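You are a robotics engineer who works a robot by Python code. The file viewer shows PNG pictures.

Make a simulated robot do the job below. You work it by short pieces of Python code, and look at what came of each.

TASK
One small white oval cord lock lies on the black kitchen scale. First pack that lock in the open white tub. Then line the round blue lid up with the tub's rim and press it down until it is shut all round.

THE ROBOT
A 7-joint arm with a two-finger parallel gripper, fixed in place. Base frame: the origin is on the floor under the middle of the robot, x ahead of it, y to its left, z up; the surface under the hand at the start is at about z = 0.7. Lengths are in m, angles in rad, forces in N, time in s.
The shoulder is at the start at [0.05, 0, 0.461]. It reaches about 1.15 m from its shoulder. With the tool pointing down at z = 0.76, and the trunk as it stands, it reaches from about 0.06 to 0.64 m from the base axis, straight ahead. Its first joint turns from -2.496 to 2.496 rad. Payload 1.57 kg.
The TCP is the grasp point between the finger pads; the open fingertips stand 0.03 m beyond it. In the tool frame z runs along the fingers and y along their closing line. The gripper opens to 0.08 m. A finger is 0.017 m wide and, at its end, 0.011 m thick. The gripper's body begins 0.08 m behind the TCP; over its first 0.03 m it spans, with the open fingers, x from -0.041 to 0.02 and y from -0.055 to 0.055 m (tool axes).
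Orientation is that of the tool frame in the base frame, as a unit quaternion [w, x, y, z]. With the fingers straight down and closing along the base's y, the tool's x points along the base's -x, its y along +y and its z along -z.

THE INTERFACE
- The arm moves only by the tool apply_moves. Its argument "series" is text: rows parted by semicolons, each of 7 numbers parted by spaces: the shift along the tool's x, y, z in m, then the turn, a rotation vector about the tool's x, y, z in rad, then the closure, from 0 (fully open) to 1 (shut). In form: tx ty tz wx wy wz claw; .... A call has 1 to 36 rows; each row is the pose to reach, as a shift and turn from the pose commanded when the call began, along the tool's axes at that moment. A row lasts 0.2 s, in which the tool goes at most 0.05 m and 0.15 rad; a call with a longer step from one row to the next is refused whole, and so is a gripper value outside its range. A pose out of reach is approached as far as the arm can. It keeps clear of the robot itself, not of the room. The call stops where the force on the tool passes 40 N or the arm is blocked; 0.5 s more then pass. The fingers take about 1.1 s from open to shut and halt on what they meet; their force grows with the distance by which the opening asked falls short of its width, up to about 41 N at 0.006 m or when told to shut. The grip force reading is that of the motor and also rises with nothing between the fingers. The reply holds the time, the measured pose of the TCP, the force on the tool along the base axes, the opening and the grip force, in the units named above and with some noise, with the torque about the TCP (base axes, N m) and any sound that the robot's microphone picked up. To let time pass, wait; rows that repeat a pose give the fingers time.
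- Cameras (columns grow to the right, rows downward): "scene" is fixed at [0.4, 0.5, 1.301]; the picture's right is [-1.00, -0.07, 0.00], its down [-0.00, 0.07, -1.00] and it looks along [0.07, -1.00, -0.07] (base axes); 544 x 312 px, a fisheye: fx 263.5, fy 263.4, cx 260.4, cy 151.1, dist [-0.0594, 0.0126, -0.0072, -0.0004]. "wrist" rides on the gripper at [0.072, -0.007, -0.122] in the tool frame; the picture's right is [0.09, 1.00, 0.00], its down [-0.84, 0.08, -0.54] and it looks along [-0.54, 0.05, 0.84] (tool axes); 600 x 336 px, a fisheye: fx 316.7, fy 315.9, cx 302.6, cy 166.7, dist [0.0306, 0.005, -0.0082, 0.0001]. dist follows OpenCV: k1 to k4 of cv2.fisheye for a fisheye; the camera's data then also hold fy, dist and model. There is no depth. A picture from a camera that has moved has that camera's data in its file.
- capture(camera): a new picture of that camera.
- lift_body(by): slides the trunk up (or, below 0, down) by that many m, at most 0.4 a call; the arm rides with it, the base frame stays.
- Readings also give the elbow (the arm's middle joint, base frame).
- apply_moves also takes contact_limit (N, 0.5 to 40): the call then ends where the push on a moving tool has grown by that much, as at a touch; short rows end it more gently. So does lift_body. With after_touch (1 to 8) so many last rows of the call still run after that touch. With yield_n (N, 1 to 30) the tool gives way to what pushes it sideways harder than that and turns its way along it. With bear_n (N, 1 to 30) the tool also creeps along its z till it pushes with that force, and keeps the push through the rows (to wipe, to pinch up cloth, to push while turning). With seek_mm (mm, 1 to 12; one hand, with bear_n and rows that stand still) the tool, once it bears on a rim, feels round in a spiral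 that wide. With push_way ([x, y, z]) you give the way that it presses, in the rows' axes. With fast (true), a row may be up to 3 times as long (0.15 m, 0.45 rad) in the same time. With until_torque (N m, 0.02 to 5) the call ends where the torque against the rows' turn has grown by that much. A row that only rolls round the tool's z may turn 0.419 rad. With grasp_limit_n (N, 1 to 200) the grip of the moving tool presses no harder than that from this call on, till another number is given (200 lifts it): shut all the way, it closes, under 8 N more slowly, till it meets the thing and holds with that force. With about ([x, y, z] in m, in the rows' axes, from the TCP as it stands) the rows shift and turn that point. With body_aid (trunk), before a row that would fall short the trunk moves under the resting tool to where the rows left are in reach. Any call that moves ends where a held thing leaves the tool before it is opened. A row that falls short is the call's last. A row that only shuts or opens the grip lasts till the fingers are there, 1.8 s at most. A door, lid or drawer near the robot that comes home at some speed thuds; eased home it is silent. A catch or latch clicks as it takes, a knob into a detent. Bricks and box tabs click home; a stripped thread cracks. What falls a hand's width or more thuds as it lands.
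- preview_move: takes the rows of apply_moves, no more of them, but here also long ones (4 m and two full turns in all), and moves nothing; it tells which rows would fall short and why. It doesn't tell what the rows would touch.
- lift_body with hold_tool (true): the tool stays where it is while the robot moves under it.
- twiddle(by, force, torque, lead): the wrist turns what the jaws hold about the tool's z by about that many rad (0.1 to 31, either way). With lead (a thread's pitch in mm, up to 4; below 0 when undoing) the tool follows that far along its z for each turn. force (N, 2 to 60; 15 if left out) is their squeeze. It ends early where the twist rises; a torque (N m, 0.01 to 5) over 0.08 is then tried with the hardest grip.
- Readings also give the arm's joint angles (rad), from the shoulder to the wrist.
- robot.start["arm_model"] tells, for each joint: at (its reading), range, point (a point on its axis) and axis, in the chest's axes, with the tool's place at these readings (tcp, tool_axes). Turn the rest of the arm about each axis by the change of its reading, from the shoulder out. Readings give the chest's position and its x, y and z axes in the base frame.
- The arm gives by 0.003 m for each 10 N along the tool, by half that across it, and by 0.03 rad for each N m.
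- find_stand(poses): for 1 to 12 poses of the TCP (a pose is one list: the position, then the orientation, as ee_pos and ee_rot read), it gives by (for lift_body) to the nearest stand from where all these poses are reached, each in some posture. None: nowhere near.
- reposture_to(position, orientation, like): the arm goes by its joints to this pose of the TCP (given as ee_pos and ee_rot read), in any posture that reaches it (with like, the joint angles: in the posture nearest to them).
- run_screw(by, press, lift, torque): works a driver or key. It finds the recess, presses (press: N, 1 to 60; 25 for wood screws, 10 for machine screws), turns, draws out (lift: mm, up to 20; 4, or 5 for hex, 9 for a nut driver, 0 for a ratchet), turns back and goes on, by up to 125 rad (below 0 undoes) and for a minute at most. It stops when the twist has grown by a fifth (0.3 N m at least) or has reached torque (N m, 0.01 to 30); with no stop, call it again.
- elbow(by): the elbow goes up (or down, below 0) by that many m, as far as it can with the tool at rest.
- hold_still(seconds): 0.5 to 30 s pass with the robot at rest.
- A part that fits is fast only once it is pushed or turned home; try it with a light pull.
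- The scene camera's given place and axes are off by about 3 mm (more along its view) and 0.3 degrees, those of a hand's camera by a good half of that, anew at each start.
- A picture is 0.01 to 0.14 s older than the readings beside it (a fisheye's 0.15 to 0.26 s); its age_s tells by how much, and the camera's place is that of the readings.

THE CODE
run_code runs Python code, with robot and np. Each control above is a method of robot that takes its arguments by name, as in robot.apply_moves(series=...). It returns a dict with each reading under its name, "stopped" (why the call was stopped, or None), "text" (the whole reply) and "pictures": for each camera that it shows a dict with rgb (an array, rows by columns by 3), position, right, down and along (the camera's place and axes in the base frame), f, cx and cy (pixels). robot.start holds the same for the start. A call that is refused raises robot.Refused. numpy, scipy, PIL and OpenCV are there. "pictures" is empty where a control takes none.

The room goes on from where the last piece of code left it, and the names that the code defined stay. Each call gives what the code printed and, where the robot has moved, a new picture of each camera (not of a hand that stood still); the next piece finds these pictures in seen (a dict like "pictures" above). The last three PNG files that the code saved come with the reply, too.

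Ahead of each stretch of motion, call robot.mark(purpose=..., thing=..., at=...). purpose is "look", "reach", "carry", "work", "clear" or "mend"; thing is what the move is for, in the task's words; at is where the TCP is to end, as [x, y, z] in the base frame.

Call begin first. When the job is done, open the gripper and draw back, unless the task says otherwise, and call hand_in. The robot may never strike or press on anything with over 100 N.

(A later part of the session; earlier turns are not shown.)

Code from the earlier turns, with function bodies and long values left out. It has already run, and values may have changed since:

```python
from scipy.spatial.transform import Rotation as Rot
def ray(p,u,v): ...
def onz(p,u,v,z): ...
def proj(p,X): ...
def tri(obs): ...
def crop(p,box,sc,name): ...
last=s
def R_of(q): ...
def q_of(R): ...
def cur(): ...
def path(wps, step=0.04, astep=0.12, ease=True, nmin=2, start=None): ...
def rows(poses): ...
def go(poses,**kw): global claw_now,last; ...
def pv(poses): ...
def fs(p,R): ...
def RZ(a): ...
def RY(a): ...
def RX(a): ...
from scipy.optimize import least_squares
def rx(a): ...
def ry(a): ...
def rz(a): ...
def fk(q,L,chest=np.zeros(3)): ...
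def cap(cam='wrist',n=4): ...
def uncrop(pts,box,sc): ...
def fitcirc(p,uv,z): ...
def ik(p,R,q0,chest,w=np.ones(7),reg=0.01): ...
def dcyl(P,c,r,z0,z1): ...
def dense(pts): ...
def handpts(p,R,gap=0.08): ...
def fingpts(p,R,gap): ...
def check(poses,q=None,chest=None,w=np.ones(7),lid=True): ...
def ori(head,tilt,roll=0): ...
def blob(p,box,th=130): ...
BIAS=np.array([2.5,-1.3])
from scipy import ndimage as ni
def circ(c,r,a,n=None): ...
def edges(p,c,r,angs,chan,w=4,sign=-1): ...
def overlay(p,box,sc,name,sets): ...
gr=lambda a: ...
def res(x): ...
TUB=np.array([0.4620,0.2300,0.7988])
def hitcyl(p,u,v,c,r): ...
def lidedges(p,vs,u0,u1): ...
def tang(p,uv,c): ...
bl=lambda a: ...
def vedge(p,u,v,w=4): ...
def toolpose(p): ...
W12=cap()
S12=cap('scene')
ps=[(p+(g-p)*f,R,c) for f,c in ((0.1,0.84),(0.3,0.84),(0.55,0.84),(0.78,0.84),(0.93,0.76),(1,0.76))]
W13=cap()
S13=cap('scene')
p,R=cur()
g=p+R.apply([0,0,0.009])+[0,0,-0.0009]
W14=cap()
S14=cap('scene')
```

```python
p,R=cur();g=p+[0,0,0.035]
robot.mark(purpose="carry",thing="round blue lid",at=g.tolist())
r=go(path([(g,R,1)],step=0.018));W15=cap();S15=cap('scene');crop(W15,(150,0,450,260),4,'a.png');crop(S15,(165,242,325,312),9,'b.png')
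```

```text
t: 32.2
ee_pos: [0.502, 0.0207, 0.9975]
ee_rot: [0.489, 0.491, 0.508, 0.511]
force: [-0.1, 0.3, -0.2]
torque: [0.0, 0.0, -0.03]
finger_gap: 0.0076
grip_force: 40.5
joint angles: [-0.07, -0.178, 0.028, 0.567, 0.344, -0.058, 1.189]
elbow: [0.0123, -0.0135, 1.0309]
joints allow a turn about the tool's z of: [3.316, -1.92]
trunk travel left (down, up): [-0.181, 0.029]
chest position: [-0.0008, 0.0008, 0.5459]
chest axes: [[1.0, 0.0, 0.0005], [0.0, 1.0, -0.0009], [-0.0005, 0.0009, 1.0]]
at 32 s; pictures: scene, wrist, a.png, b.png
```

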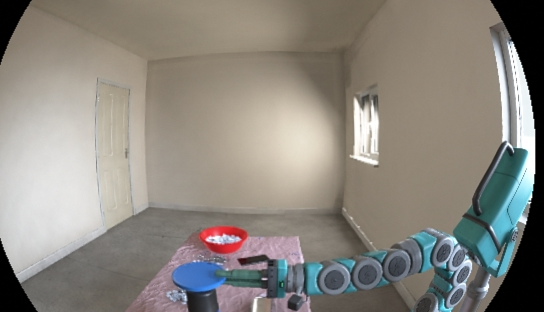

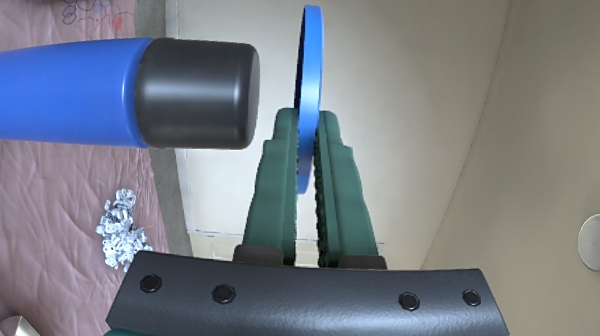

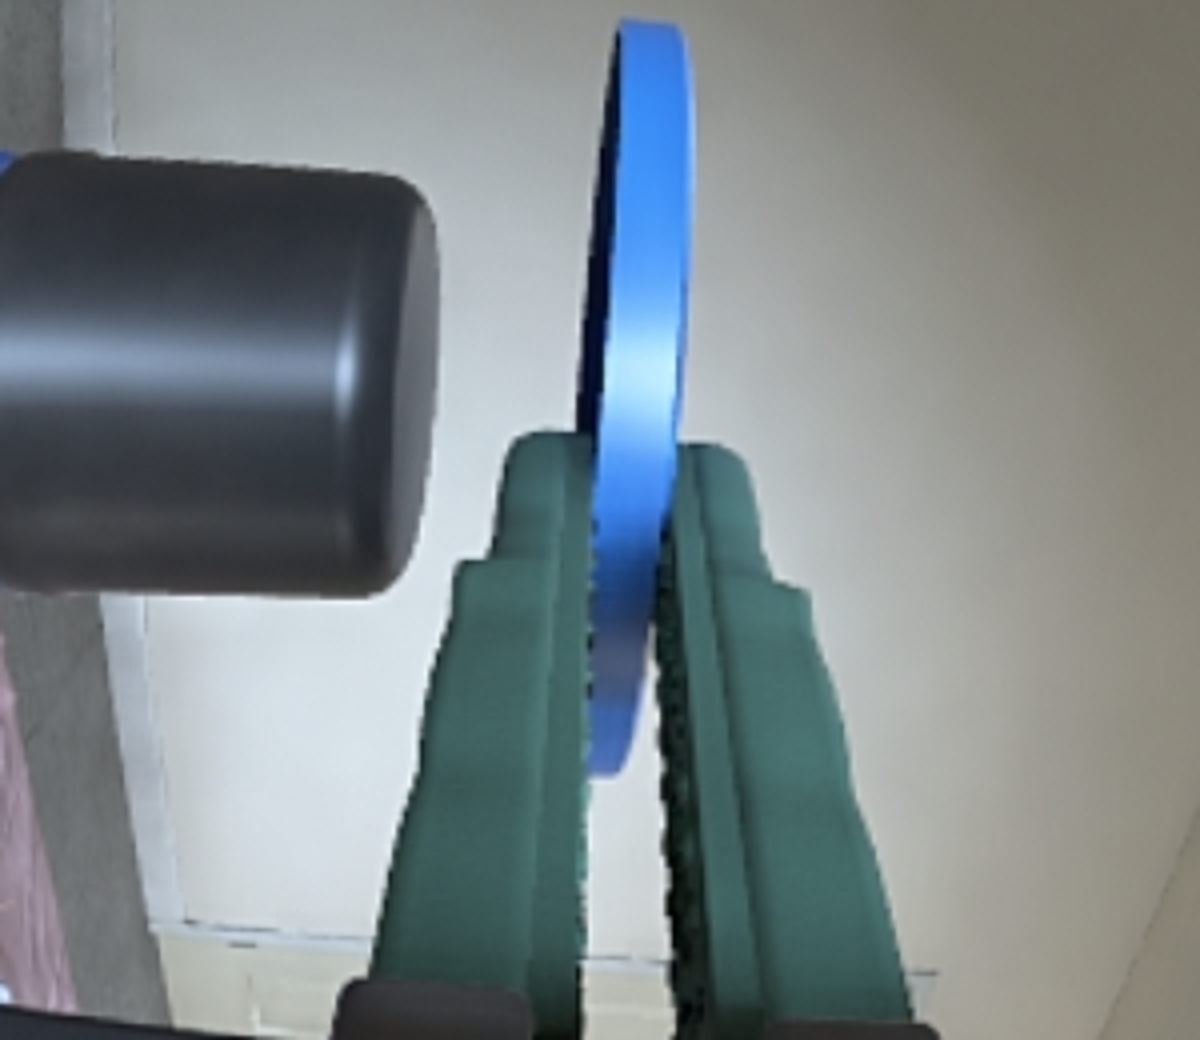

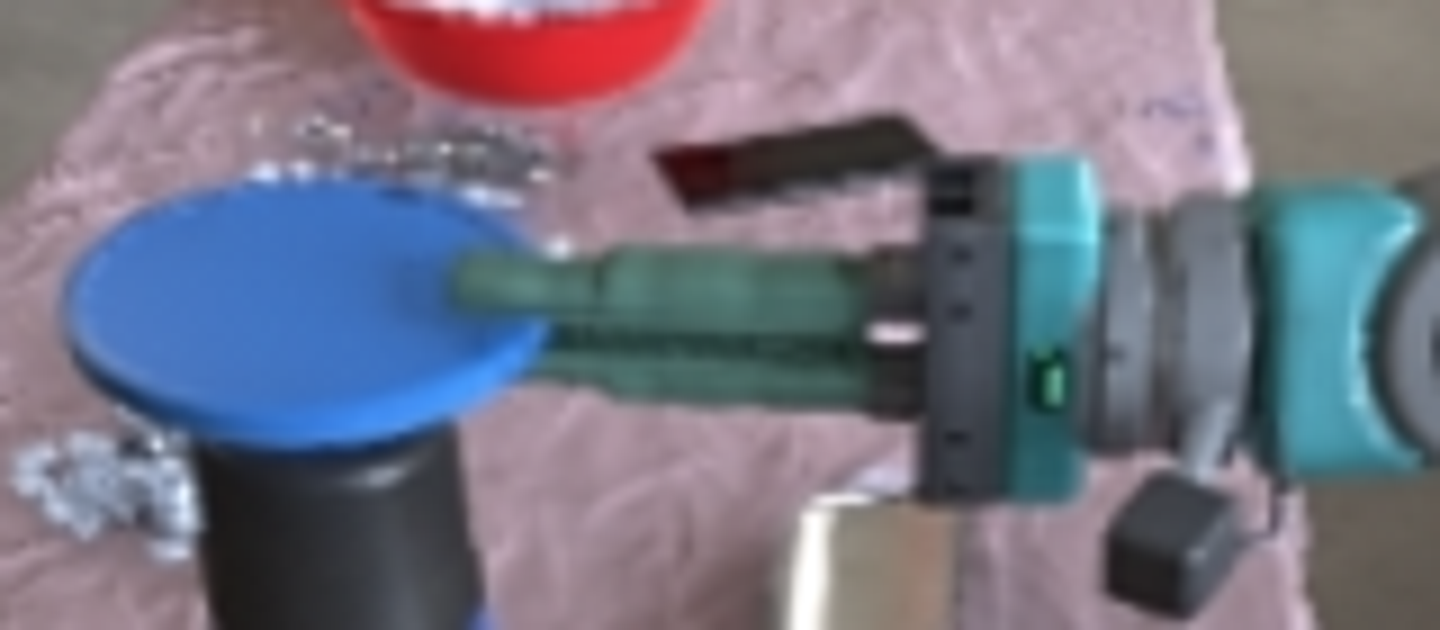

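```python
PCT=np.array([0.072,-0.0066,-0.1225])
M=np.array([[0.092,0.9958,0],[-0.8375,0.0774,-0.541],[-0.5387,0.05,0.841]]).T
RCT=Rot.from_matrix(M).as_matrix()
def toolcam(p):
    q=dict(p);q['position']=PCT;q['right'],q['down'],q['along']=RCT.T;return q
def uedge(p,v,u,chan,w=3,sign=0):
    a=chan(p['rgb'].astype(float));ss=np.arange(-w,w,0.05)
    val=np.mean([ni.map_coordinates(a,[v+dv+0*ss,u+ss],order=3,mode='nearest') for dv in(-0.5,0,0.5)],0)
    g_=np.gradient(val);g_=np.abs(g_) if sign==0 else sign*g_
    return np.array([u+ss[np.argmax(g_)],v])
RLID=0.0605;HL=0.0095
def lidframe(x):
    # centre of the skirt's lower edge in the tool frame, and lid axes (X ahead, Y left, Z up)
    B=np.array([[0,0,1],[1,0,0],[0,1,0.]]).T
    return x[:3],B@ry(x[3])@rx(x[4])
def lidcirc(x,h,ang,r=RLID):
    c,B=lidframe(x);return c+circ([0,0,h],r,ang)@B.T
def distpoly(P,Q):
    A=Q[:-1];D=Q[1:]-A;out=[]
    for p in P:
        t=np.clip(((p-A)*D).sum(1)/(D*D).sum(1),0,1);F=A+t[:,None]*D;d=np.linalg.norm(F-p,axis=1);i=d.argmin()
        out.append(d[i]*np.sign(D[i,0]*(p-F[i])[1]-D[i,1]*(p-F[i])[0]))
    return np.array(out)
blu=lambda a:a[...,2];red=lambda a:a[...,0]
def fitlid(W,x0):
    C=toolcam(W);x=np.array(x0)
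    for it in range(2):
        near=proj(C,lidcirc(x,0,np.arange(95,165,5.)))+BIAS;far=proj(C,lidcirc(x,0,np.arange(-20,50,5.)))+BIAS;top=proj(C,lidcirc(x,HL,np.arange(95,160,5.),0.0595))+BIAS
        En=np.array([uedge(W,v,u,blu,3,1) for u,v in near]);Ef=np.array([uedge(W,v,u,red,3,-1) for u,v in far])
        allm=proj(C,lidcirc(x,0.004,np.arange(0,360,1.)))+BIAS
        a=allm[allm[:,1].argmin()];b=allm[allm[:,1].argmax()]
        ta=vedge(W,a[0],a[1],3);tb=vedge(W,b[0],b[1],3)
        Et=np.array([uedge(W,v,u,red,3,1) for u,v in proj(C,lidcirc(x,HL,np.r_[np.arange(100,160,10.),np.arange(200,220,4.)],0.0595))+BIAS])
        def res(x):
            m=proj(C,lidcirc(x,0.004,np.arange(0,360,1.)))+BIAS
            return np.r_[distpoly(En,proj(C,lidcirc(x,0,np.arange(80,220,2.)))+BIAS),distpoly(Ef,proj(C,lidcirc(x,0,np.arange(-100,75,2.)))+BIAS),distpoly(Et,proj(C,lidcirc(x,x[5],np.arange(80,235,2.),0.0595))+BIAS),3*(m[:,1].min()-ta[1]),3*(m[:,1].max()-tb[1])]
        r=least_squares(res,x,x_scale=[.001,.001,.001,.01,.01,.001],loss='soft_l1',f_scale=0.5);x=r.x
    return x,r.fun.std()
xl,e=fitlid(W15,[0,-0.0065,0.071,0.035,0,HL]);print(xl,np.degrees(xl[3:5]),e)
C=toolcam(W15);overlay(W15,(250,0,370,210),6,'a.png',[(proj(C,lidcirc(xl,0,np.arange(0,360,4.)))+BIAS,(255,0,0)),(proj(C,lidcirc(xl,xl[5],np.arange(80,240,4.),0.0595))+BIAS,(255,255,0))])
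HD=29.2
Rp=ori(HD,83,90);u=Rp.apply([0,0,1]);above=TUB-u*0.071;above[2]=0.985
ps=path([([0.47,0.115,1.0],ori(15,88,90),1),(above,Rp,1)],step=0.035,astep=0.09);q=check(ps,lid=False);pv(ps)
print()
pl=above.copy();pl[2]=0.817
check([(pl+[0,0,0.03],Rp,1),(pl,Rp,1),(pl-0.035*u,Rp,0.8)],q=q,chest=np.array(last['chest position'])+[0,0,-0.135],lid=False)
```

```text
[-0.0014 -0.0058  0.0697  0.0273  0.003   0.0087] [1.5615 0.1715] 0.4016958196180117
[0.5   0.033 0.998] [-0.1  -0.18  0.02  0.57  0.35 -0.06  1.19] e0.000 | lid arm 0.140 hand 0.110 fing 0.027 | tub arm 0.218 hand 0.185 fing 0.230 | table arm 0.167 hand 0.243
[0.493 0.058 0.999] [-0.15 -0.18  0.02  0.56  0.35 -0.05  1.2 ] e0.000 | lid arm 0.146 hand 0.113 fing 0.033 | tub arm 0.212 hand 0.183 fing 0.217 | table arm 0.167 hand 0.245
[0.482 0.089 1.   ] [-0.22 -0.19  0.01  0.56  0.35 -0.04  1.2 ] e0.000 | lid arm 0.159 hand 0.121 fing 0.056 | tub arm 0.207 hand 0.174 fing 0.204 | table arm 0.167 hand 0.247
[0.468 0.118 1.   ] [-0.29 -0.19  0.01  0.56  0.35 -0.02  1.21] e0.000 | lid arm 0.173 hand 0.134 fing 0.086 | tub arm 0.205 hand 0.168 fing 0.193 | table arm 0.167 hand 0.248
[0.451 0.145 0.998] [-0.35 -0.2   0.01  0.56  0.35 -0.01  1.21] e0.000 | lid arm 0.190 hand 0.153 fing 0.118 | tub arm 0.206 hand 0.166 fing 0.185 | table arm 0.167 hand 0.247
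[0.429 0.17  0.993] [-0.41 -0.21 -0.    0.56  0.36  0.01  1.21] e0.000 | lid arm 0.210 hand 0.175 fing 0.152 | tub arm 0.208 hand 0.167 fing 0.179 | table arm 0.167 hand 0.245
[0.41  0.188 0.988] [-0.46 -0.21 -0.01  0.56  0.36  0.03  1.21] e0.000 | lid arm 0.226 hand 0.195 fing 0.179 | tub arm 0.211 hand 0.170 fing 0.173 | table arm 0.167 hand 0.242
[0.4   0.196 0.985] [-0.49 -0.22 -0.01  0.56  0.37  0.03  1.22] e0.000 | lid arm 0.234 hand 0.204 fing 0.191 | tub arm 0.213 hand 0.172 fing 0.170 | table arm 0.167 hand 0.240
every row is in reach

[0.4   0.196 0.847] [-0.49 -0.22 -0.01  0.57  0.37  0.03  1.22] e0.000 | lid arm 0.231 hand 0.198 fing 0.190 | tub arm 0.129 hand 0.099 fing 0.032 | table arm 0.111 hand 0.102
[0.4   0.196 0.817] [-0.5  -0.22  0.01  0.6   0.35 -0.01  1.2 ] e0.000 | lid arm 0.231 hand 0.198 fing 0.190 | tub arm 0.120 hand 0.096 fing 0.002 | table arm 0.081 hand 0.072
[0.37  0.179 0.821] [-0.49 -0.26 -0.    0.6   0.36  0.02  1.21] e0.000 | lid arm 0.255 hand 0.219 fing 0.197 | tub arm 0.155 hand 0.131 fing 0.020 | table arm 0.089 hand 0.076
at 32 s; pictures: scene, wrist, a.png
```

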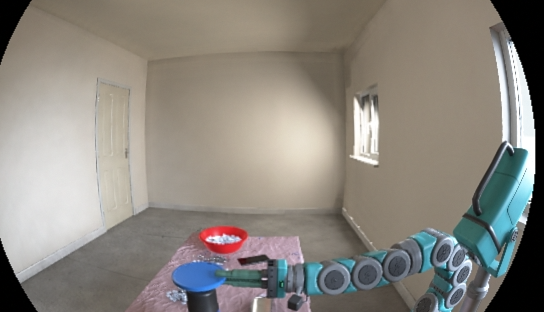

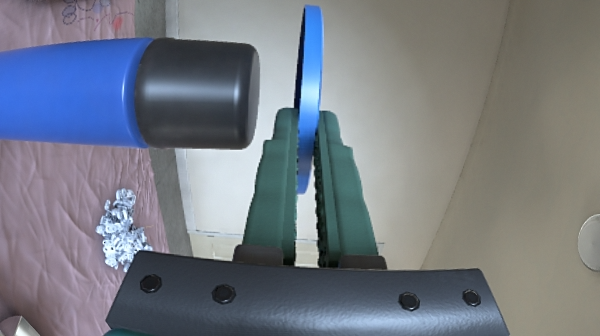

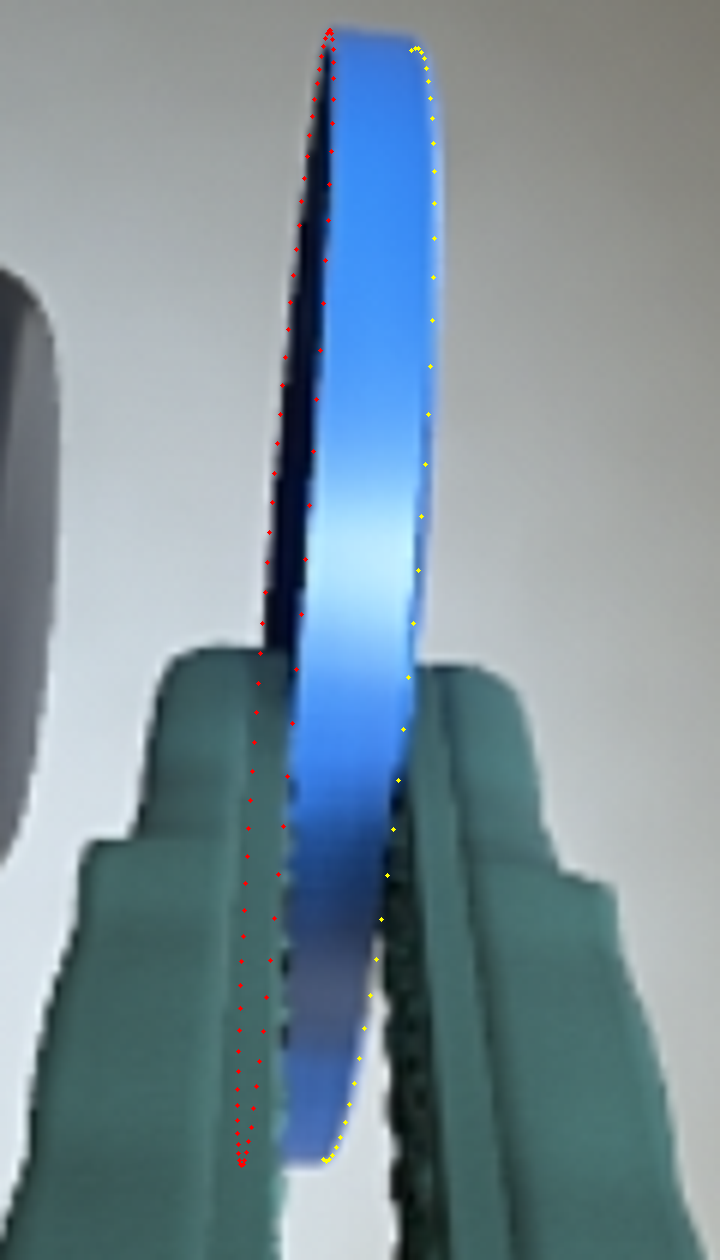

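```python
robot.mark(purpose="carry",thing="round blue lid",at=[float(above[0]),float(above[1]),0.845])
r=go(ps)
if r['stopped'] is None and r['grip_force']>30:
    W16=cap();xl16,e=fitlid(W16,xl);print(xl16,e)
    if abs(xl16[3]-xl[3])<0.04 and e<1:
        r=robot.lift_body(by=-0.14);last=r;print(r['text'])
W17=cap();crop(W17,(80,0,420,260),4,'a.png')
```

```text
t: 34.4
ee_pos: [0.3993, 0.1956, 0.9837]
ee_rot: [0.334, 0.379, 0.648, 0.57]
force: [1.6, -0.3, 0.1]
torque: [0.0, 0.02, 0.01]
finger_gap: 0.0076
grip_force: 40.8
joint angles: [-0.487, -0.22, -0.016, 0.564, 0.394, 0.038, 1.197]
elbow: [-0.0356, -0.0419, 1.0272]
joints allow a turn about the tool's z of: [2.443, -5.76]
trunk travel left (down, up): [-0.181, 0.029]
chest position: [-0.0009, 0.0008, 0.5459]
chest axes: [[1.0, 0.0, 0.0008], [0.0, 1.0, -0.0009], [-0.0008, 0.0009, 1.0]]
[-0.0022 -0.0059  0.0723  0.0293  0.0045  0.0087] 0.5878020964498076
t: 36.6
ee_pos: [0.3983, 0.1935, 0.8457]
ee_rot: [0.335, 0.379, 0.647, 0.571]
force: [0.8, -0.6, 0.8]
torque: [-0.01, 0.0, 0.01]
finger_gap: 0.0076
grip_force: 41.6
joint angles: [-0.494, -0.222, -0.009, 0.564, 0.248, 0.037, 1.333]
elbow: [-0.0326, -0.0394, 0.8822]
trunk travel left (down, up): [-0.041, 0.169]
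chest position: [-0.0012, -0.0003, 0.4069]
chest axes: [[1.0, 0.0, 0.0008], [0.0, 1.0, -0.0009], [-0.0008, 0.0009, 1.0]]
at 37 s; pictures: scene, wrist, a.png
```

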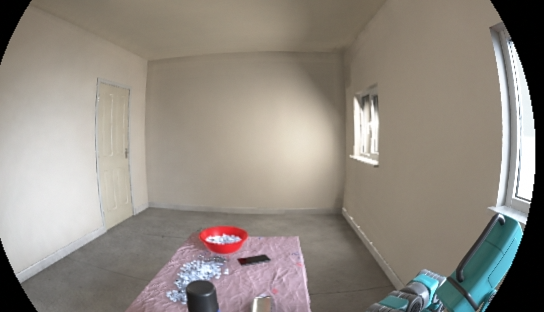

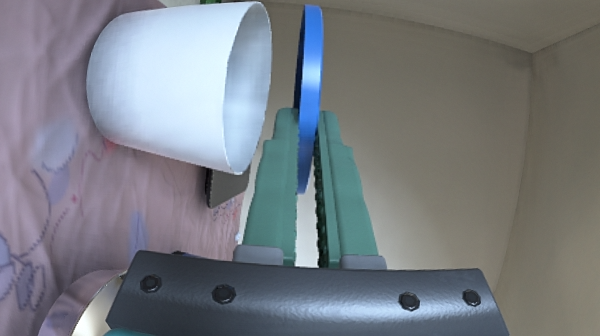

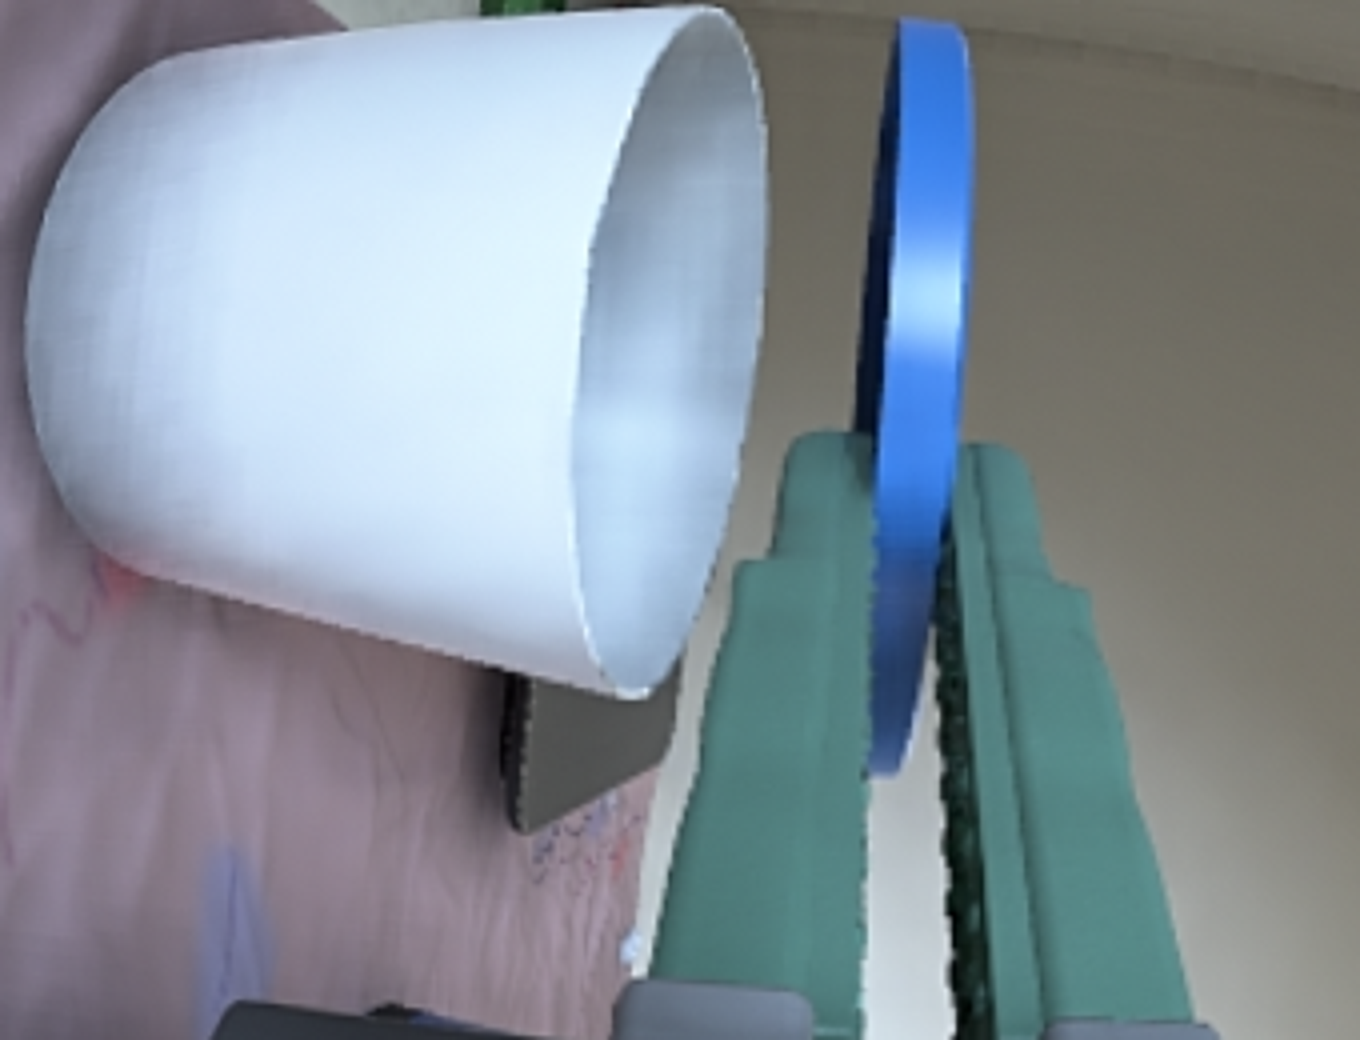

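```python
W17=cap(n=8)
lum=lambda a:a@np.array([0.299,0.587,0.114])
def vedge2(p,u,v,chan,w=3,du=(-1,0,1)):
    a=chan(p['rgb'].astype(float));ss=np.arange(-w,w,0.05)
    val=np.mean([ni.map_coordinates(a,[v+ss,u+d+0*ss],order=3,mode='nearest') for d in du],0)
    return np.array([u,v+ss[np.argmax(np.abs(np.gradient(val)))]])
for W in (W15,W16,W17):
    print([ (vedge2(W,312,5,c,du=range(-4,5))[1],vedge2(W,301,193,c)[1]) for c in (lum,red,blu)])
C=toolcam(W17);m=proj(C,lidcirc(xl,0.004,np.arange(0,360,1.)))+BIAS;print(m[:,1].min(),m[:,1].max())
def fittub(W,c0,angs_far,angs_near,rad=0.058):
    Wb=dict(W);Wb['cx']=W['cx']+BIAS[0];Wb['cy']=W['cy']+BIAS[1];c=np.array(c0)
    for it in range(3):
        Ef=edges(Wb,c,rad,angs_far,lum,w=5 if it==0 else 2.5,sign=-1);En=edges(Wb,c,rad-0.001,angs_near,lum,w=5 if it==0 else 2.5,sign=1)
        def res(c): return np.r_[distpoly(Ef,proj(Wb,circ(c,rad,np.arange(-130,110,2.)))),distpoly(En,proj(Wb,circ(c,rad-0.001,np.arange(85,240,2.))))]
        r=least_squares(res,c,x_scale=0.001,loss='soft_l1',f_scale=0.5);c=r.x
    return c,r.fun.std(),Ef,En,Wb
c,e,Ef,En,Wb=fittub(W17,TUB,np.arange(-100,108,4.),np.arange(135,200,4.));print(c,e,TUB)
pt,Rt_=toolpose(W17);print(pt,last['ee_pos'])
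print('tub in tool',Rt_.inv().apply(c-pt),Rt_.inv().apply(TUB-pt))
overlay(W17,(200,0,340,200),6,'a.png',[(proj(Wb,circ(TUB,0.058,np.arange(0,360,4.))),(255,0,0)),(np.vstack([Ef,En]),(0,160,0))])
```

```text
[(np.float64(5.199999999999989), np.float64(194.24999999999997)), (np.float64(5.199999999999989), np.float64(194.2)), (np.float64(6.449999999999984), np.float64(194.29999999999998))]
[(np.float64(4.599999999999991), np.float64(192.75)), (np.float64(6.299999999999985), np.float64(192.75)), (np.float64(4.74999999999999), np.float64(192.64999999999998))]
[(np.float64(4.449999999999991), np.float64(192.75)), (np.float64(6.399999999999984), np.float64(192.79999999999998)), (np.float64(4.79999999999999), np.float64(192.64999999999998))]
5.148709275637583 194.21056062654395
[0.465  0.2305 0.8001] 0.6170278491937573 [0.462  0.23   0.7988]
[0.3991 0.1938 0.846 ] [0.3983, 0.1935, 0.8457]
tub in tool [ 0.0002 -0.036   0.0805] [ 0.0012 -0.0377  0.0779]
at 37 s; pictures: a.png
```

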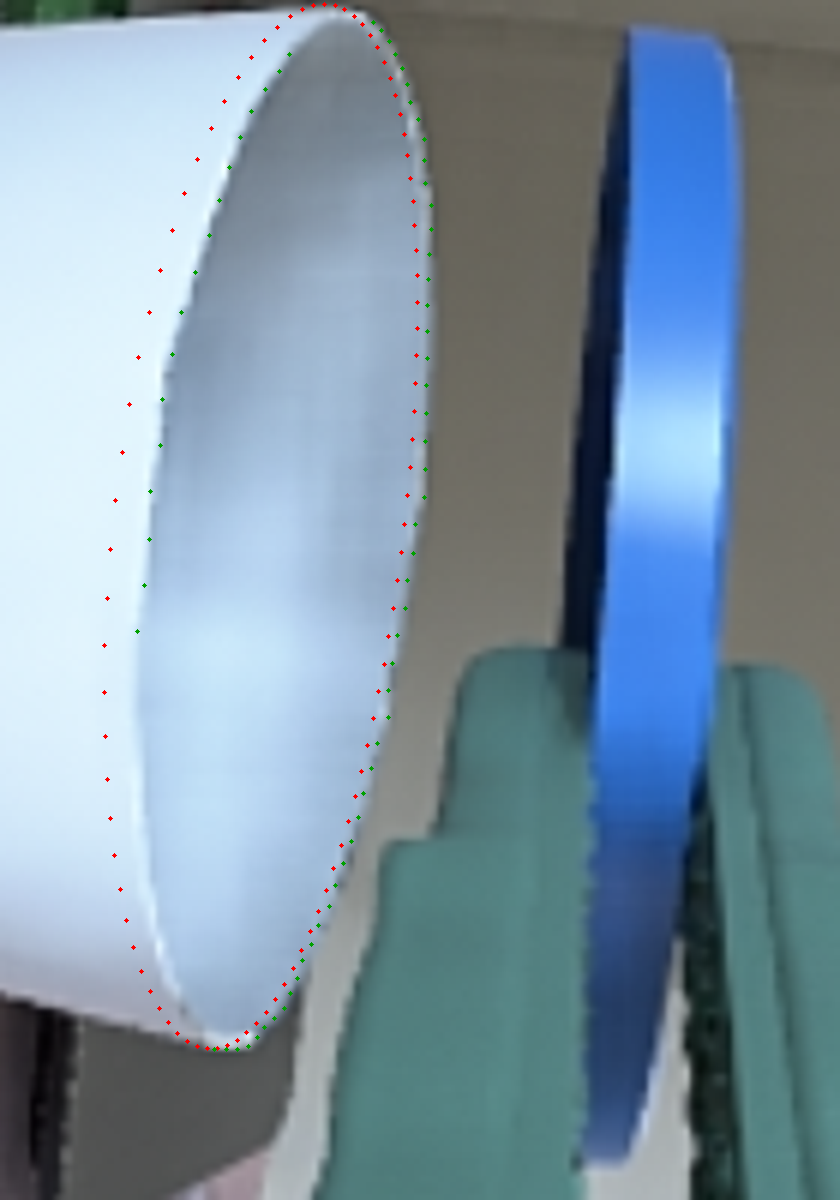

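```python
d=ray(W15,*(uedge(W15,88,259.5,lum,3,1)-BIAS));o=W15['position'];dist=np.linalg.norm(np.array([0.5738,0.0192])-o[:2])+0.027
print('cap top',(o+d*dist/np.linalg.norm(d[:2]))[2])
xl=np.array([-0.0012,-0.0059,0.0705,0.029,0.004,0.009])
HU=0.0075
def place_pose(tubc,R,over,up):
    cl,Bl=lidframe(xl);Bw=R.as_matrix()@Bl
    u=R.apply([0,0,1]);u[2]=0;u/=np.linalg.norm(u)
    cu=R.apply(cl)+Bw[:,2]*HU      # underside centre from the TCP
    p=tubc+u*over-cu
    far=tubc+u*0.058;n=Bw[:,2]
    p[2]+=((far-(p+cu))@n)/n[2]+up
    near=tubc-u*0.058;nt=R.inv().apply(near-p)
    return p,nt
Rq=ori(HD,80.5,90);T17=c.copy()
g,nt=place_pose(T17,Rq,0.004,0.001);print(g,'near rim in tool',nt)
# finger's outside in the tool frame
C=toolcam(W17)
for uv in uncrop([(790,455),(772,548),(738,570),(872,440)],(80,0),4):
    d=ray(C,*(uv-BIAS));print(PCT+d*(0.007-PCT[0])/d[0])
def sync(W):
    global last
    p,R=toolpose(W);last=dict(last);last['ee_pos']=p.tolist();last['ee_rot']=q_of(R)
sync(W17)
g1=g+[0,0,0.008]
robot.mark(purpose="carry",thing="round blue lid",at=g.tolist())
r=go(path([(g1,Rq,1)],step=0.008));W18=cap(n=8);crop(W18,(220,0,360,210),6,'a.png')
```

```text
cap top 0.9664761456084257
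[0.4067 0.1994 0.8219] near rim in tool [-0.0012 -0.0201  0.0115]
[ 0.007  -0.015   0.0262]
[ 0.007  -0.0149  0.0004]
[ 0.007  -0.018  -0.0052]
[ 0.007  -0.0046  0.0333]
t: 37.8
ee_pos: [0.4068, 0.1999, 0.8295]
ee_rot: [0.327, 0.387, 0.658, 0.557]
force: [-0.1, 0.2, 0.0]
torque: [0.0, 0.03, -0.01]
finger_gap: 0.0076
grip_force: 41.1
joint angles: [-0.496, -0.211, -0.012, 0.564, 0.255, 0.038, 1.335]
elbow: [-0.0223, -0.0368, 0.8852]
joints allow a turn about the tool's z of: [2.269, -5.76]
trunk travel left (down, up): [-0.041, 0.169]
chest position: [-0.0012, -0.0003, 0.4069]
chest axes: [[1.0, 0.0, 0.0007], [0.0, 1.0, -0.001], [-0.0007, 0.001, 1.0]]
at 38 s; pictures: scene, wrist, a.png
```

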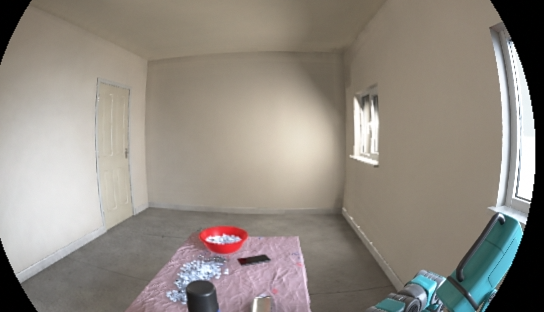

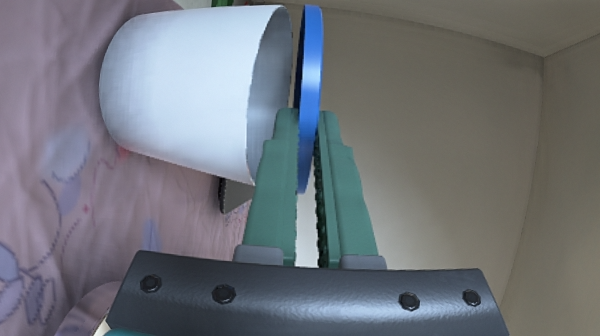

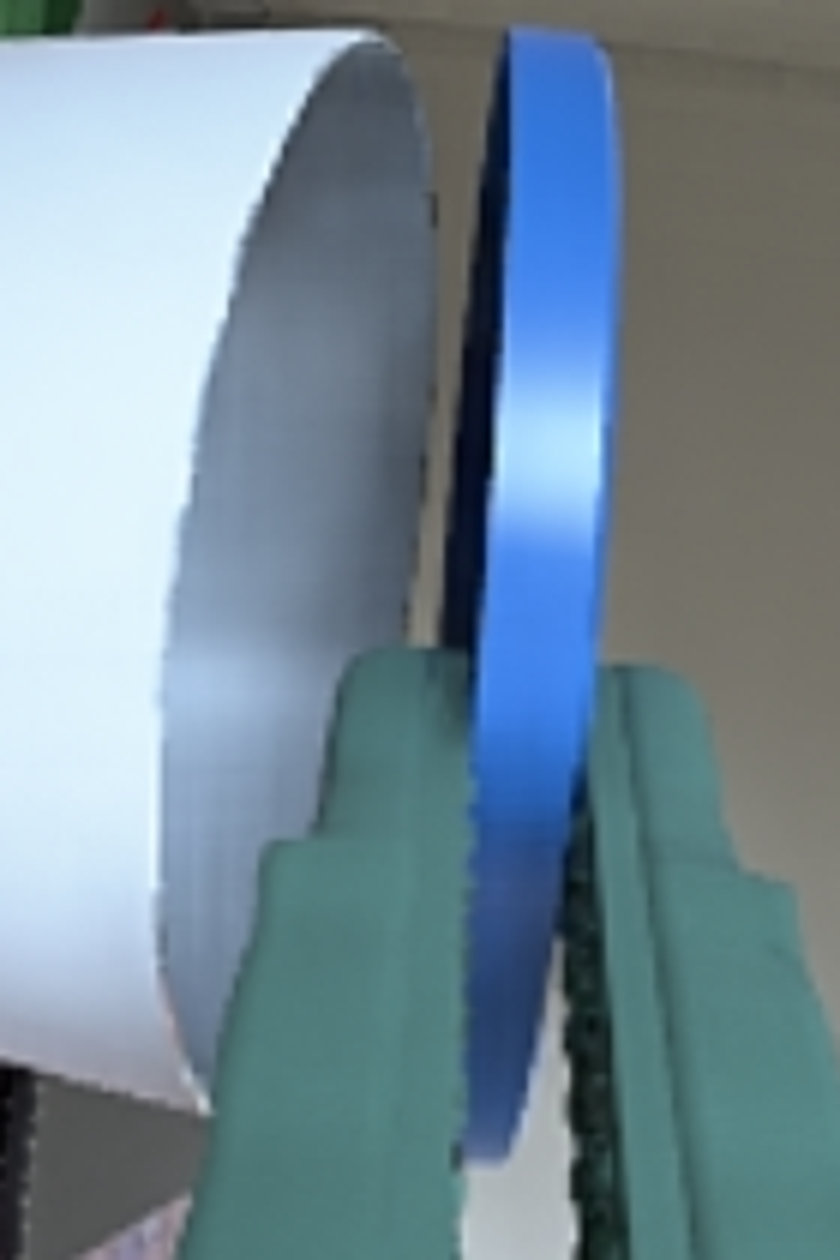

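```python
Wb=dict(W18);Wb['cx']+=BIAS[0];Wb['cy']+=BIAS[1]
pt,Rt_=toolpose(W18);print(pt)
u=np.array([np.cos(np.radians(HD)),np.sin(np.radians(HD)),0]);lf=np.array([-u[1],u[0],0])
Ef=edges(Wb,T17,0.058,np.arange(-5,114,3.),lum,w=2.5,sign=-1);En=edges(Wb,T17,0.057,np.arange(135,235,4.),lum,w=3,sign=1)
def res(c): return np.r_[distpoly(Ef,proj(Wb,circ(c,0.058,np.arange(-130,120,2.)))),distpoly(En,proj(Wb,circ(c,0.057,np.arange(115,260,2.))))]
r=least_squares(res,T17,x_scale=0.001,loss='soft_l1',f_scale=0.5);print(r.x,T17,r.fun.std());T18=r.x
# side walls
for W,pts_ in ((W17,[(250,2.5),(228,171.5)]),(W18,[(274,5),(248,183)])):
    out=[]
    for uu,vv in pts_:
        e=vedge2(W,uu,vv,lum,3,range(-3,4));d=ray(W,*(e-BIAS));o=W['position'];t=((T17-o)[:2]@d[:2])/(d[:2]@d[:2]);z=(o+t*d)[2]
        out.append((round(tang(W,e,T17),5),round(z,4),round(0.058-(0.8-z)*0.09,5)))
    print(out)
cl,Bl=lidframe(xl);cw=pt+Rt_.apply(cl);print('lid bottom centre rel. to tub',(cw-T17)@u,(cw-T17)@lf,(cw-T18)@u,(cw-T18)@lf)
print('far lip z',(pt+Rt_.apply(lidcirc(xl,0,np.array([0.]))))[0])
C=toolcam(W18);overlay(W18,(220,0,360,210),6,'a.png',[(proj(Wb,circ(T17,0.058,np.arange(0,360,4.))),(255,0,0)),(proj(C,lidcirc(xl,0,np.arange(0,360,4.)))+BIAS,(255,255,0))])
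```

```text
[0.4072 0.1995 0.8289]
[0.4544 0.2285 0.8021] [0.465  0.2305 0.8001] 1.9620710188260317
[(np.float64(-0.05826), np.float64(0.7954), np.float64(0.05759)), (np.float64(0.05793), np.float64(0.7939), np.float64(0.05745))]
[(np.float64(-0.05853), np.float64(0.7929), np.float64(0.05736)), (np.float64(0.05797), np.float64(0.7921), np.float64(0.05729))]
lid bottom centre rel. to tub 0.0030069986929419155 -0.00036926019827519726 0.013190805001284733 -0.0037209467686320067
far lip z [0.5197 0.2605 0.7997]
at 38 s; pictures: a.png
```

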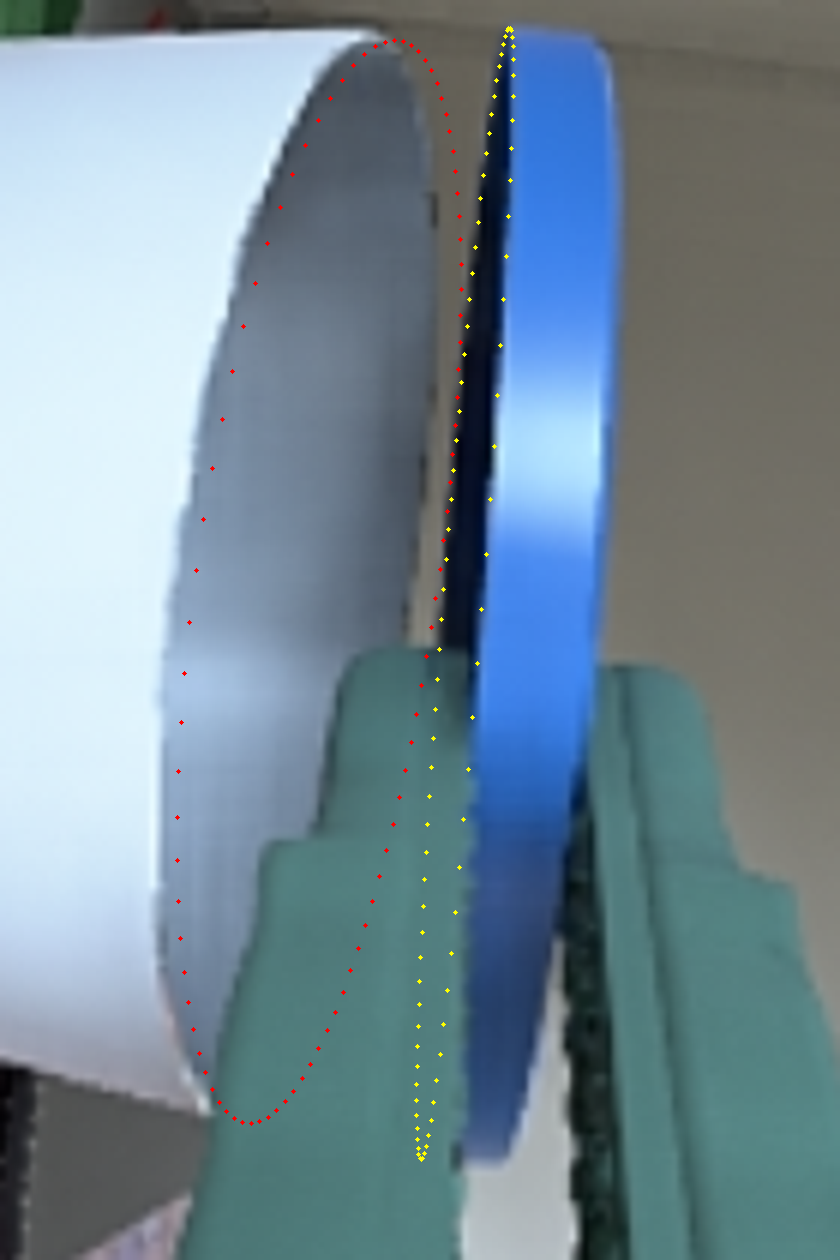

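```python
def camb(W):
    C=toolcam(W);C['cx']=W['cx']+BIAS[0];C['cy']=W['cy']+BIAS[1];return C
def edges3(C,x,h,r,angs,chan,w,sign):
    img=ni.gaussian_filter(chan(C['rgb'].astype(float)),0.5)
    A=proj(C,lidcirc(x,h,angs,r));B_=proj(C,lidcirc(x,h,angs+0.5,r));O=proj(C,lidcirc(x,h,angs,r+0.001));out=[]
    for a,b,o in zip(A,B_,O):
        t=(b-a)/np.linalg.norm(b-a);n=np.array([t[1],-t[0]]);n*=np.sign(n@(o-a))
        ss=np.arange(-w,w+.01,0.1);v=ni.map_coordinates(img,[a[1]+ss*n[1],a[0]+ss*n[0]],order=3,mode='nearest')
        g_=np.gradient(v);g_=sign*g_ if sign else np.abs(g_);out.append(a+n*ss[np.argmax(g_)])
    return np.array(out)
def tub_in_tool(W,c):
    pt,R=toolpose(W);n=R.inv().apply([0,0,1]);return np.r_[R.inv().apply(c-pt),np.arctan2(n[2],n[1]),-np.arcsin(n[0])]
def fittub2(W,x0,far,near,rad=0.0583):
    C=camb(W);x=np.array(x0)
    for it in range(3):
        Ef=edges3(C,x,0,rad,far,blu,6 if it==0 else 2.5,-1);En=edges3(C,x,0,rad-0.001,near,lum,6 if it==0 else 2.5,1)
        def res(x): return np.r_[distpoly(Ef,proj(C,lidcirc(x,0,np.arange(-150,100,2.),rad))),distpoly(En,proj(C,lidcirc(x,0,np.arange(85,235,2.),rad-0.001))),(x[3:5]-x0[3:5])/0.01]
        r=least_squares(res,x,x_scale=[.001,.001,.001,.01,.01],loss='soft_l1',f_scale=0.5);x=r.x
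    return x,r.fun.std()
x17,e=fittub2(W17,tub_in_tool(W17,T17),np.r_[np.arange(-132,-116,2.),np.arange(-80,94,3.)],np.arange(105,200,4.));print(x17,tub_in_tool(W17,T17),e)
x18,e=fittub2(W18,tub_in_tool(W18,T17),np.arange(-20,94,3.),np.arange(100,215,4.));print(x18,tub_in_tool(W18,T17),e)
for x in (x17,x18):
    ct,Bt=lidframe(x);cl,Bl=lidframe(xl);print('lid in tub frame',(cl-ct)@Bt,'far lip',(lidcirc(xl,0,np.array([0.]))[0]-ct)@Bt,'tcp',-ct@Bt,'cam',(PCT-ct)@Bt)
print('camera moved',[(W18['position']-W17['position'])@a for a in (u,lf,np.array([0,0,1]))])
C=camb(W18);overlay(W18,(80,0,360,210),5,'a.png',[(proj(C,lidcirc(x18,0,np.arange(0,360,4.),0.0583)),(255,0,0)),(proj(C,lidcirc(x18,-0.0985,np.arange(90,230,4.),0.048)),(255,0,0))])
C=camb(W17);overlay(W17,(80,0,360,210),5,'b.png',[(proj(C,lidcirc(x17,0,np.arange(0,360,4.),0.0583)),(255,0,0)),(proj(C,lidcirc(x17,-0.0985,np.arange(90,230,4.),0.048)),(255,0,0))])
```

```text
[ 0.0004 -0.0359  0.0796 -0.1193  0.0094] [ 0.0002 -0.036   0.0805 -0.1259  0.003 ] 0.4179512302670006
[-0.0002 -0.0178  0.0633 -0.1726 -0.0258] [-0.0008 -0.0175  0.0694 -0.1659  0.0013] 1.0697145789267852
lid in tub frame [-0.0054 -0.0013  0.0309] far lip [ 0.0544 -0.0014  0.022 ] tcp [-0.0747  0.      0.0451] cam [-0.1971  0.0721  0.0525]
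lid in tub frame [ 0.0091 -0.0013  0.0105] far lip [ 0.0684 -0.001  -0.0016] tcp [-0.0593 -0.0005  0.0284] cam [-0.1811  0.0711  0.0448]
camera moved [np.float64(0.010346995611625739), np.float64(0.0010907253609396582), np.float64(-0.012099999999999667)]
at 38 s; pictures: a.png, b.png
```

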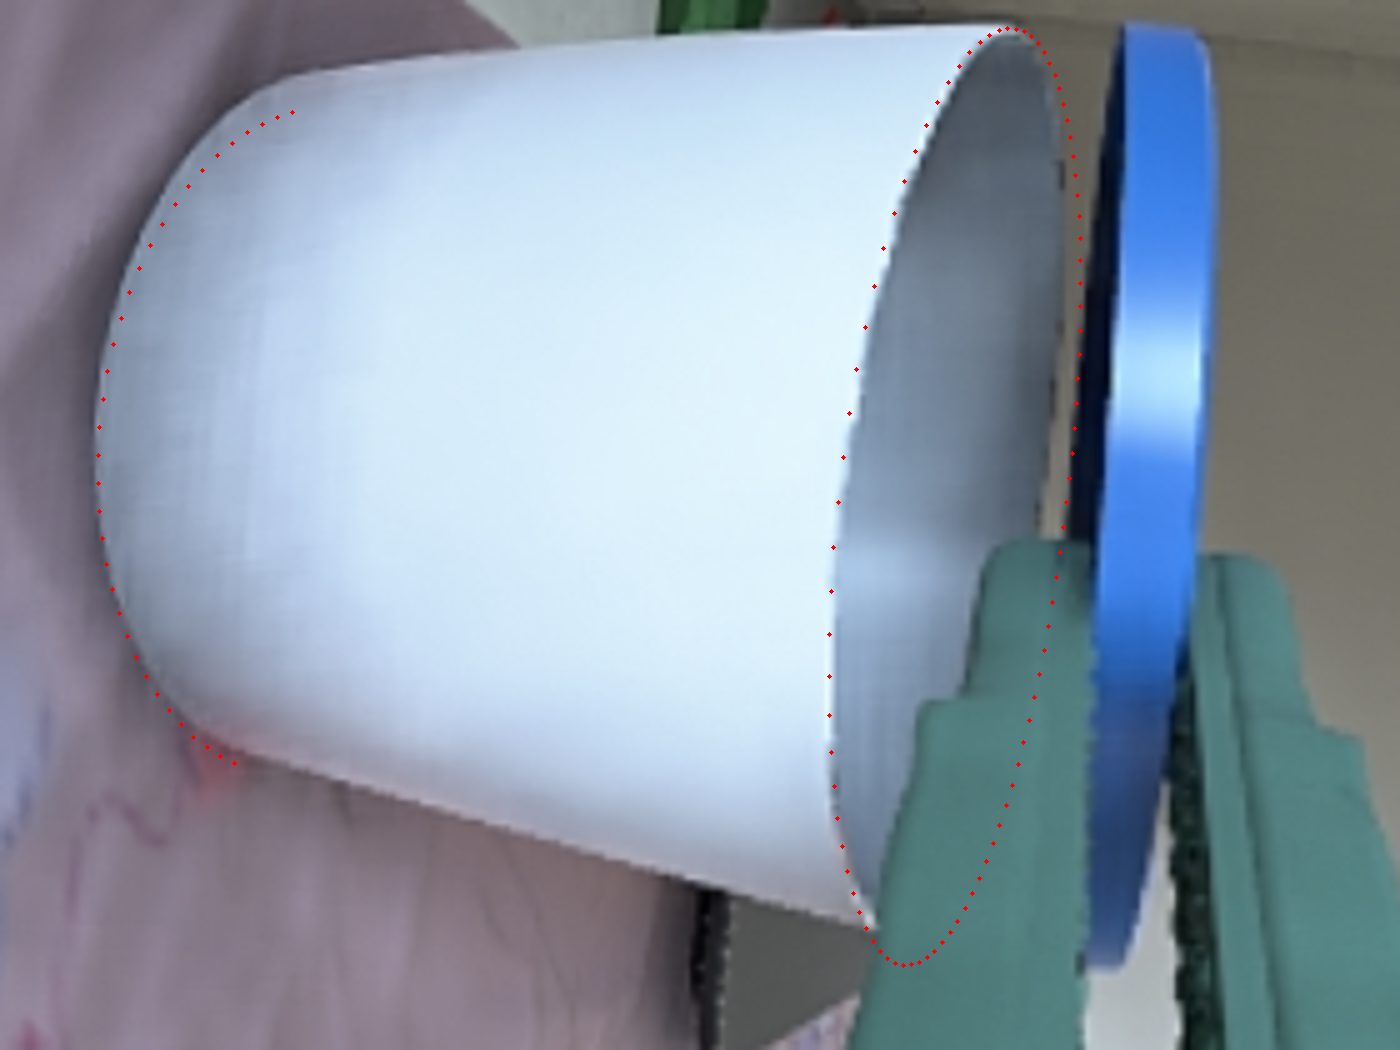

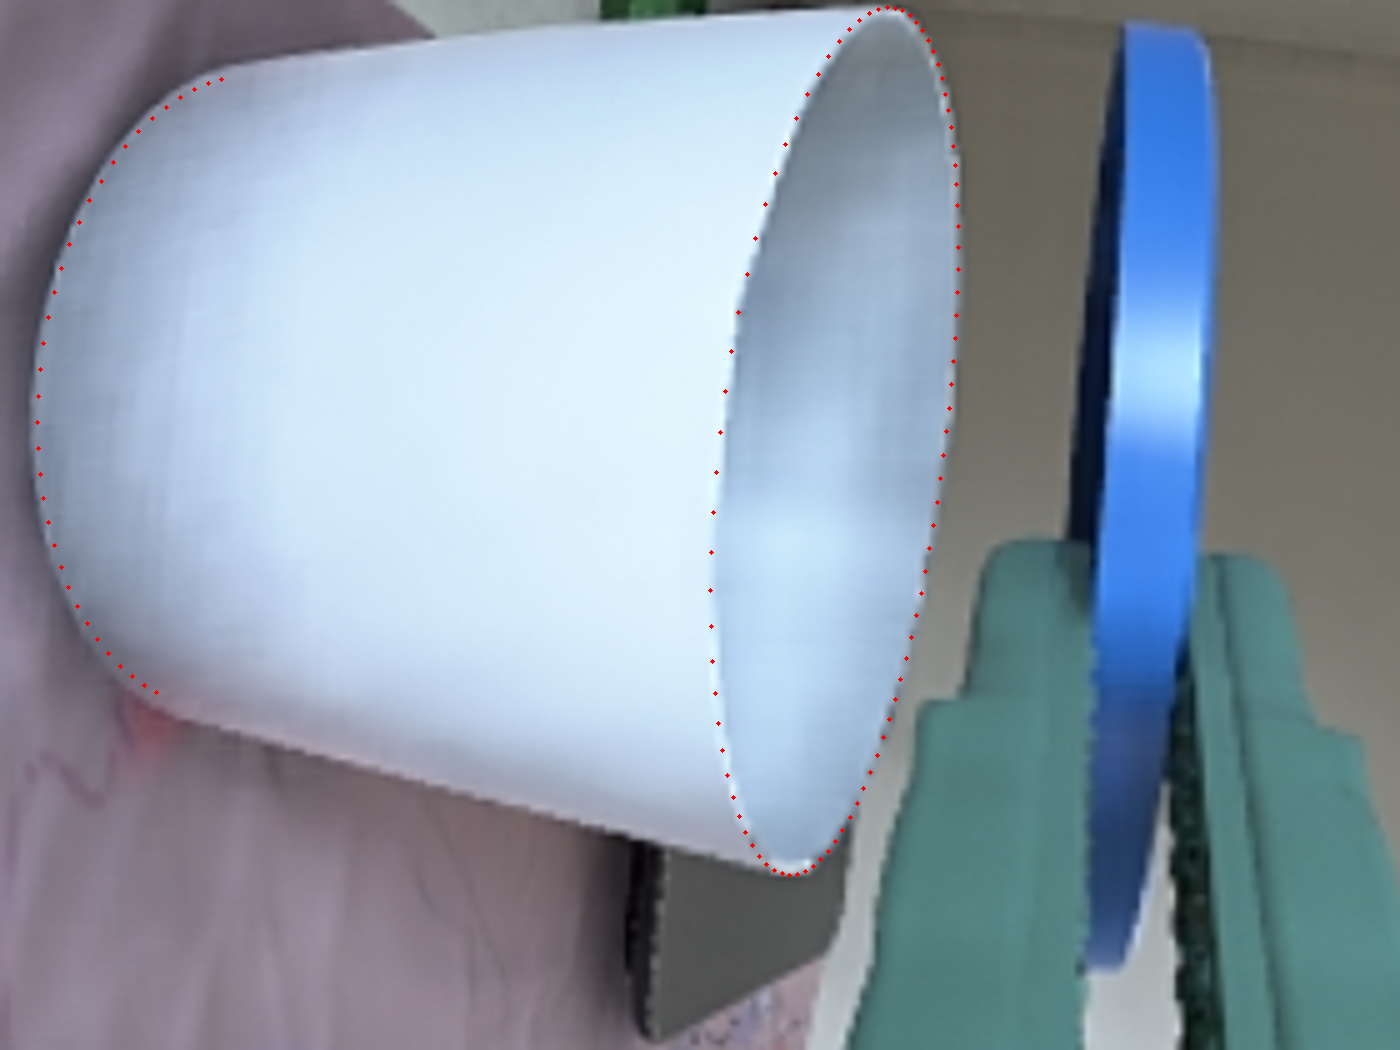

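```python
RT=0.0583
def sideline(C,x,sg,rb,hb,hs):
    c,B=lidframe(x);o=(PCT-c)@B;k=(RT-rb)/hb;D=np.hypot(o[0],o[1]);rr=RT+k*o[2]
    a=np.arctan2(o[1],o[0])+sg*np.arccos(rr/D)
    return proj(C,c+np.array([[(RT+k*h)*np.cos(a),(RT+k*h)*np.sin(a),h] for h in hs])@B.T)
def fitcone(W,x0,far,near,shape,free=False,hmax=-0.012,w0=5):
    C=camb(W);x=np.r_[x0[:5],shape]
    for it in range(4):
        w=w0 if it==0 else 2.0
        Eb=edges3(C,x,-x[6],x[5],np.arange(100,220,4.),lum,w,-1)
        Es=[np.array([vedge2(W,uu,vv,blu,w) for uu,vv in sideline(C,x,sg,x[7],x[6],np.linspace(-0.085,hmax,20))]) for sg in(1,-1)]
        En=edges3(C,x,0,RT-0.001,near,lum,w,1) if len(near) else []
        Ef=edges3(C,x,0,RT,far,lambda a:a[...,2]-0.5*a[...,0],1.8,-1) if (it>0 and len(far)) else []
        def res(y):
            y=np.r_[y,x[len(y):]]
            return np.r_[distpoly(Ef,proj(C,lidcirc(y,0,np.arange(-150,100,2.),RT))),distpoly(En,proj(C,lidcirc(y,0,np.arange(85,235,2.),RT-0.001))),distpoly(Eb,proj(C,lidcirc(y,-y[6],np.arange(80,240,2.),y[5]))),
                *[distpoly(E_,sideline(C,y,sg,y[7],y[6],np.linspace(-0.11,0.01,25))) for E_,sg in zip(Es,(1,-1))]]
        n=8 if free else 5
        r=least_squares(res,x[:n],x_scale=[.001,.001,.001,.01,.01,.001,.001,.001][:n],loss='soft_l1',f_scale=0.5);x=np.r_[r.x,x[n:]]
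    return x,r.fun.std()
y17,e=fitcone(W17,x17,np.r_[np.arange(-132,-116,2.),np.arange(-80,94,3.)],np.arange(105,200,4.),[0.048,0.0985,0.049],True);print(y17,e)
SH=y17[5:]
y18,e=fitcone(W18,tub_in_tool(W18,T17)+[0,-0.002,0,0,0],np.arange(-20,94,3.),np.arange(100,215,4.),SH);print(y18,e)
def rel(x):
    ct,Bt=lidframe(x);cl,Bl=lidframe(xl);print('lid in tub frame',(cl-ct)@Bt,'far lip',(lidcirc(xl,0,np.array([0.]))[0]-ct)@Bt,'tcp',-ct@Bt,'cam',(PCT-ct)@Bt)
rel(y17);rel(y18)
C=camb(W18);overlay(W18,(80,0,360,210),5,'a.png',[(proj(C,lidcirc(y18,0,np.arange(0,360,4.),RT)),(255,0,0)),(proj(C,lidcirc(y18,-SH[1],np.arange(90,230,4.),SH[0])),(255,0,0))])
```

```text
[ 0.0004 -0.0359  0.0795 -0.1186  0.0076  0.0497  0.0979  0.05  ] 0.3370345530847
[-0.0004 -0.0204  0.0696 -0.1483  0.0062  0.0497  0.0979  0.05  ] 0.3941291403127627
lid in tub frame [-0.0054 -0.0013  0.0308] far lip [ 0.0544 -0.0014  0.0219] tcp [-0.0747 -0.      0.045 ] cam [-0.1971  0.072   0.0524]
lid in tub frame [ 0.003  -0.0007  0.0142] far lip [ 0.0625 -0.0008  0.0035] tcp [-0.0659  0.0006  0.0304] cam [-0.188   0.0727  0.0415]
at 38 s; pictures: a.png
```

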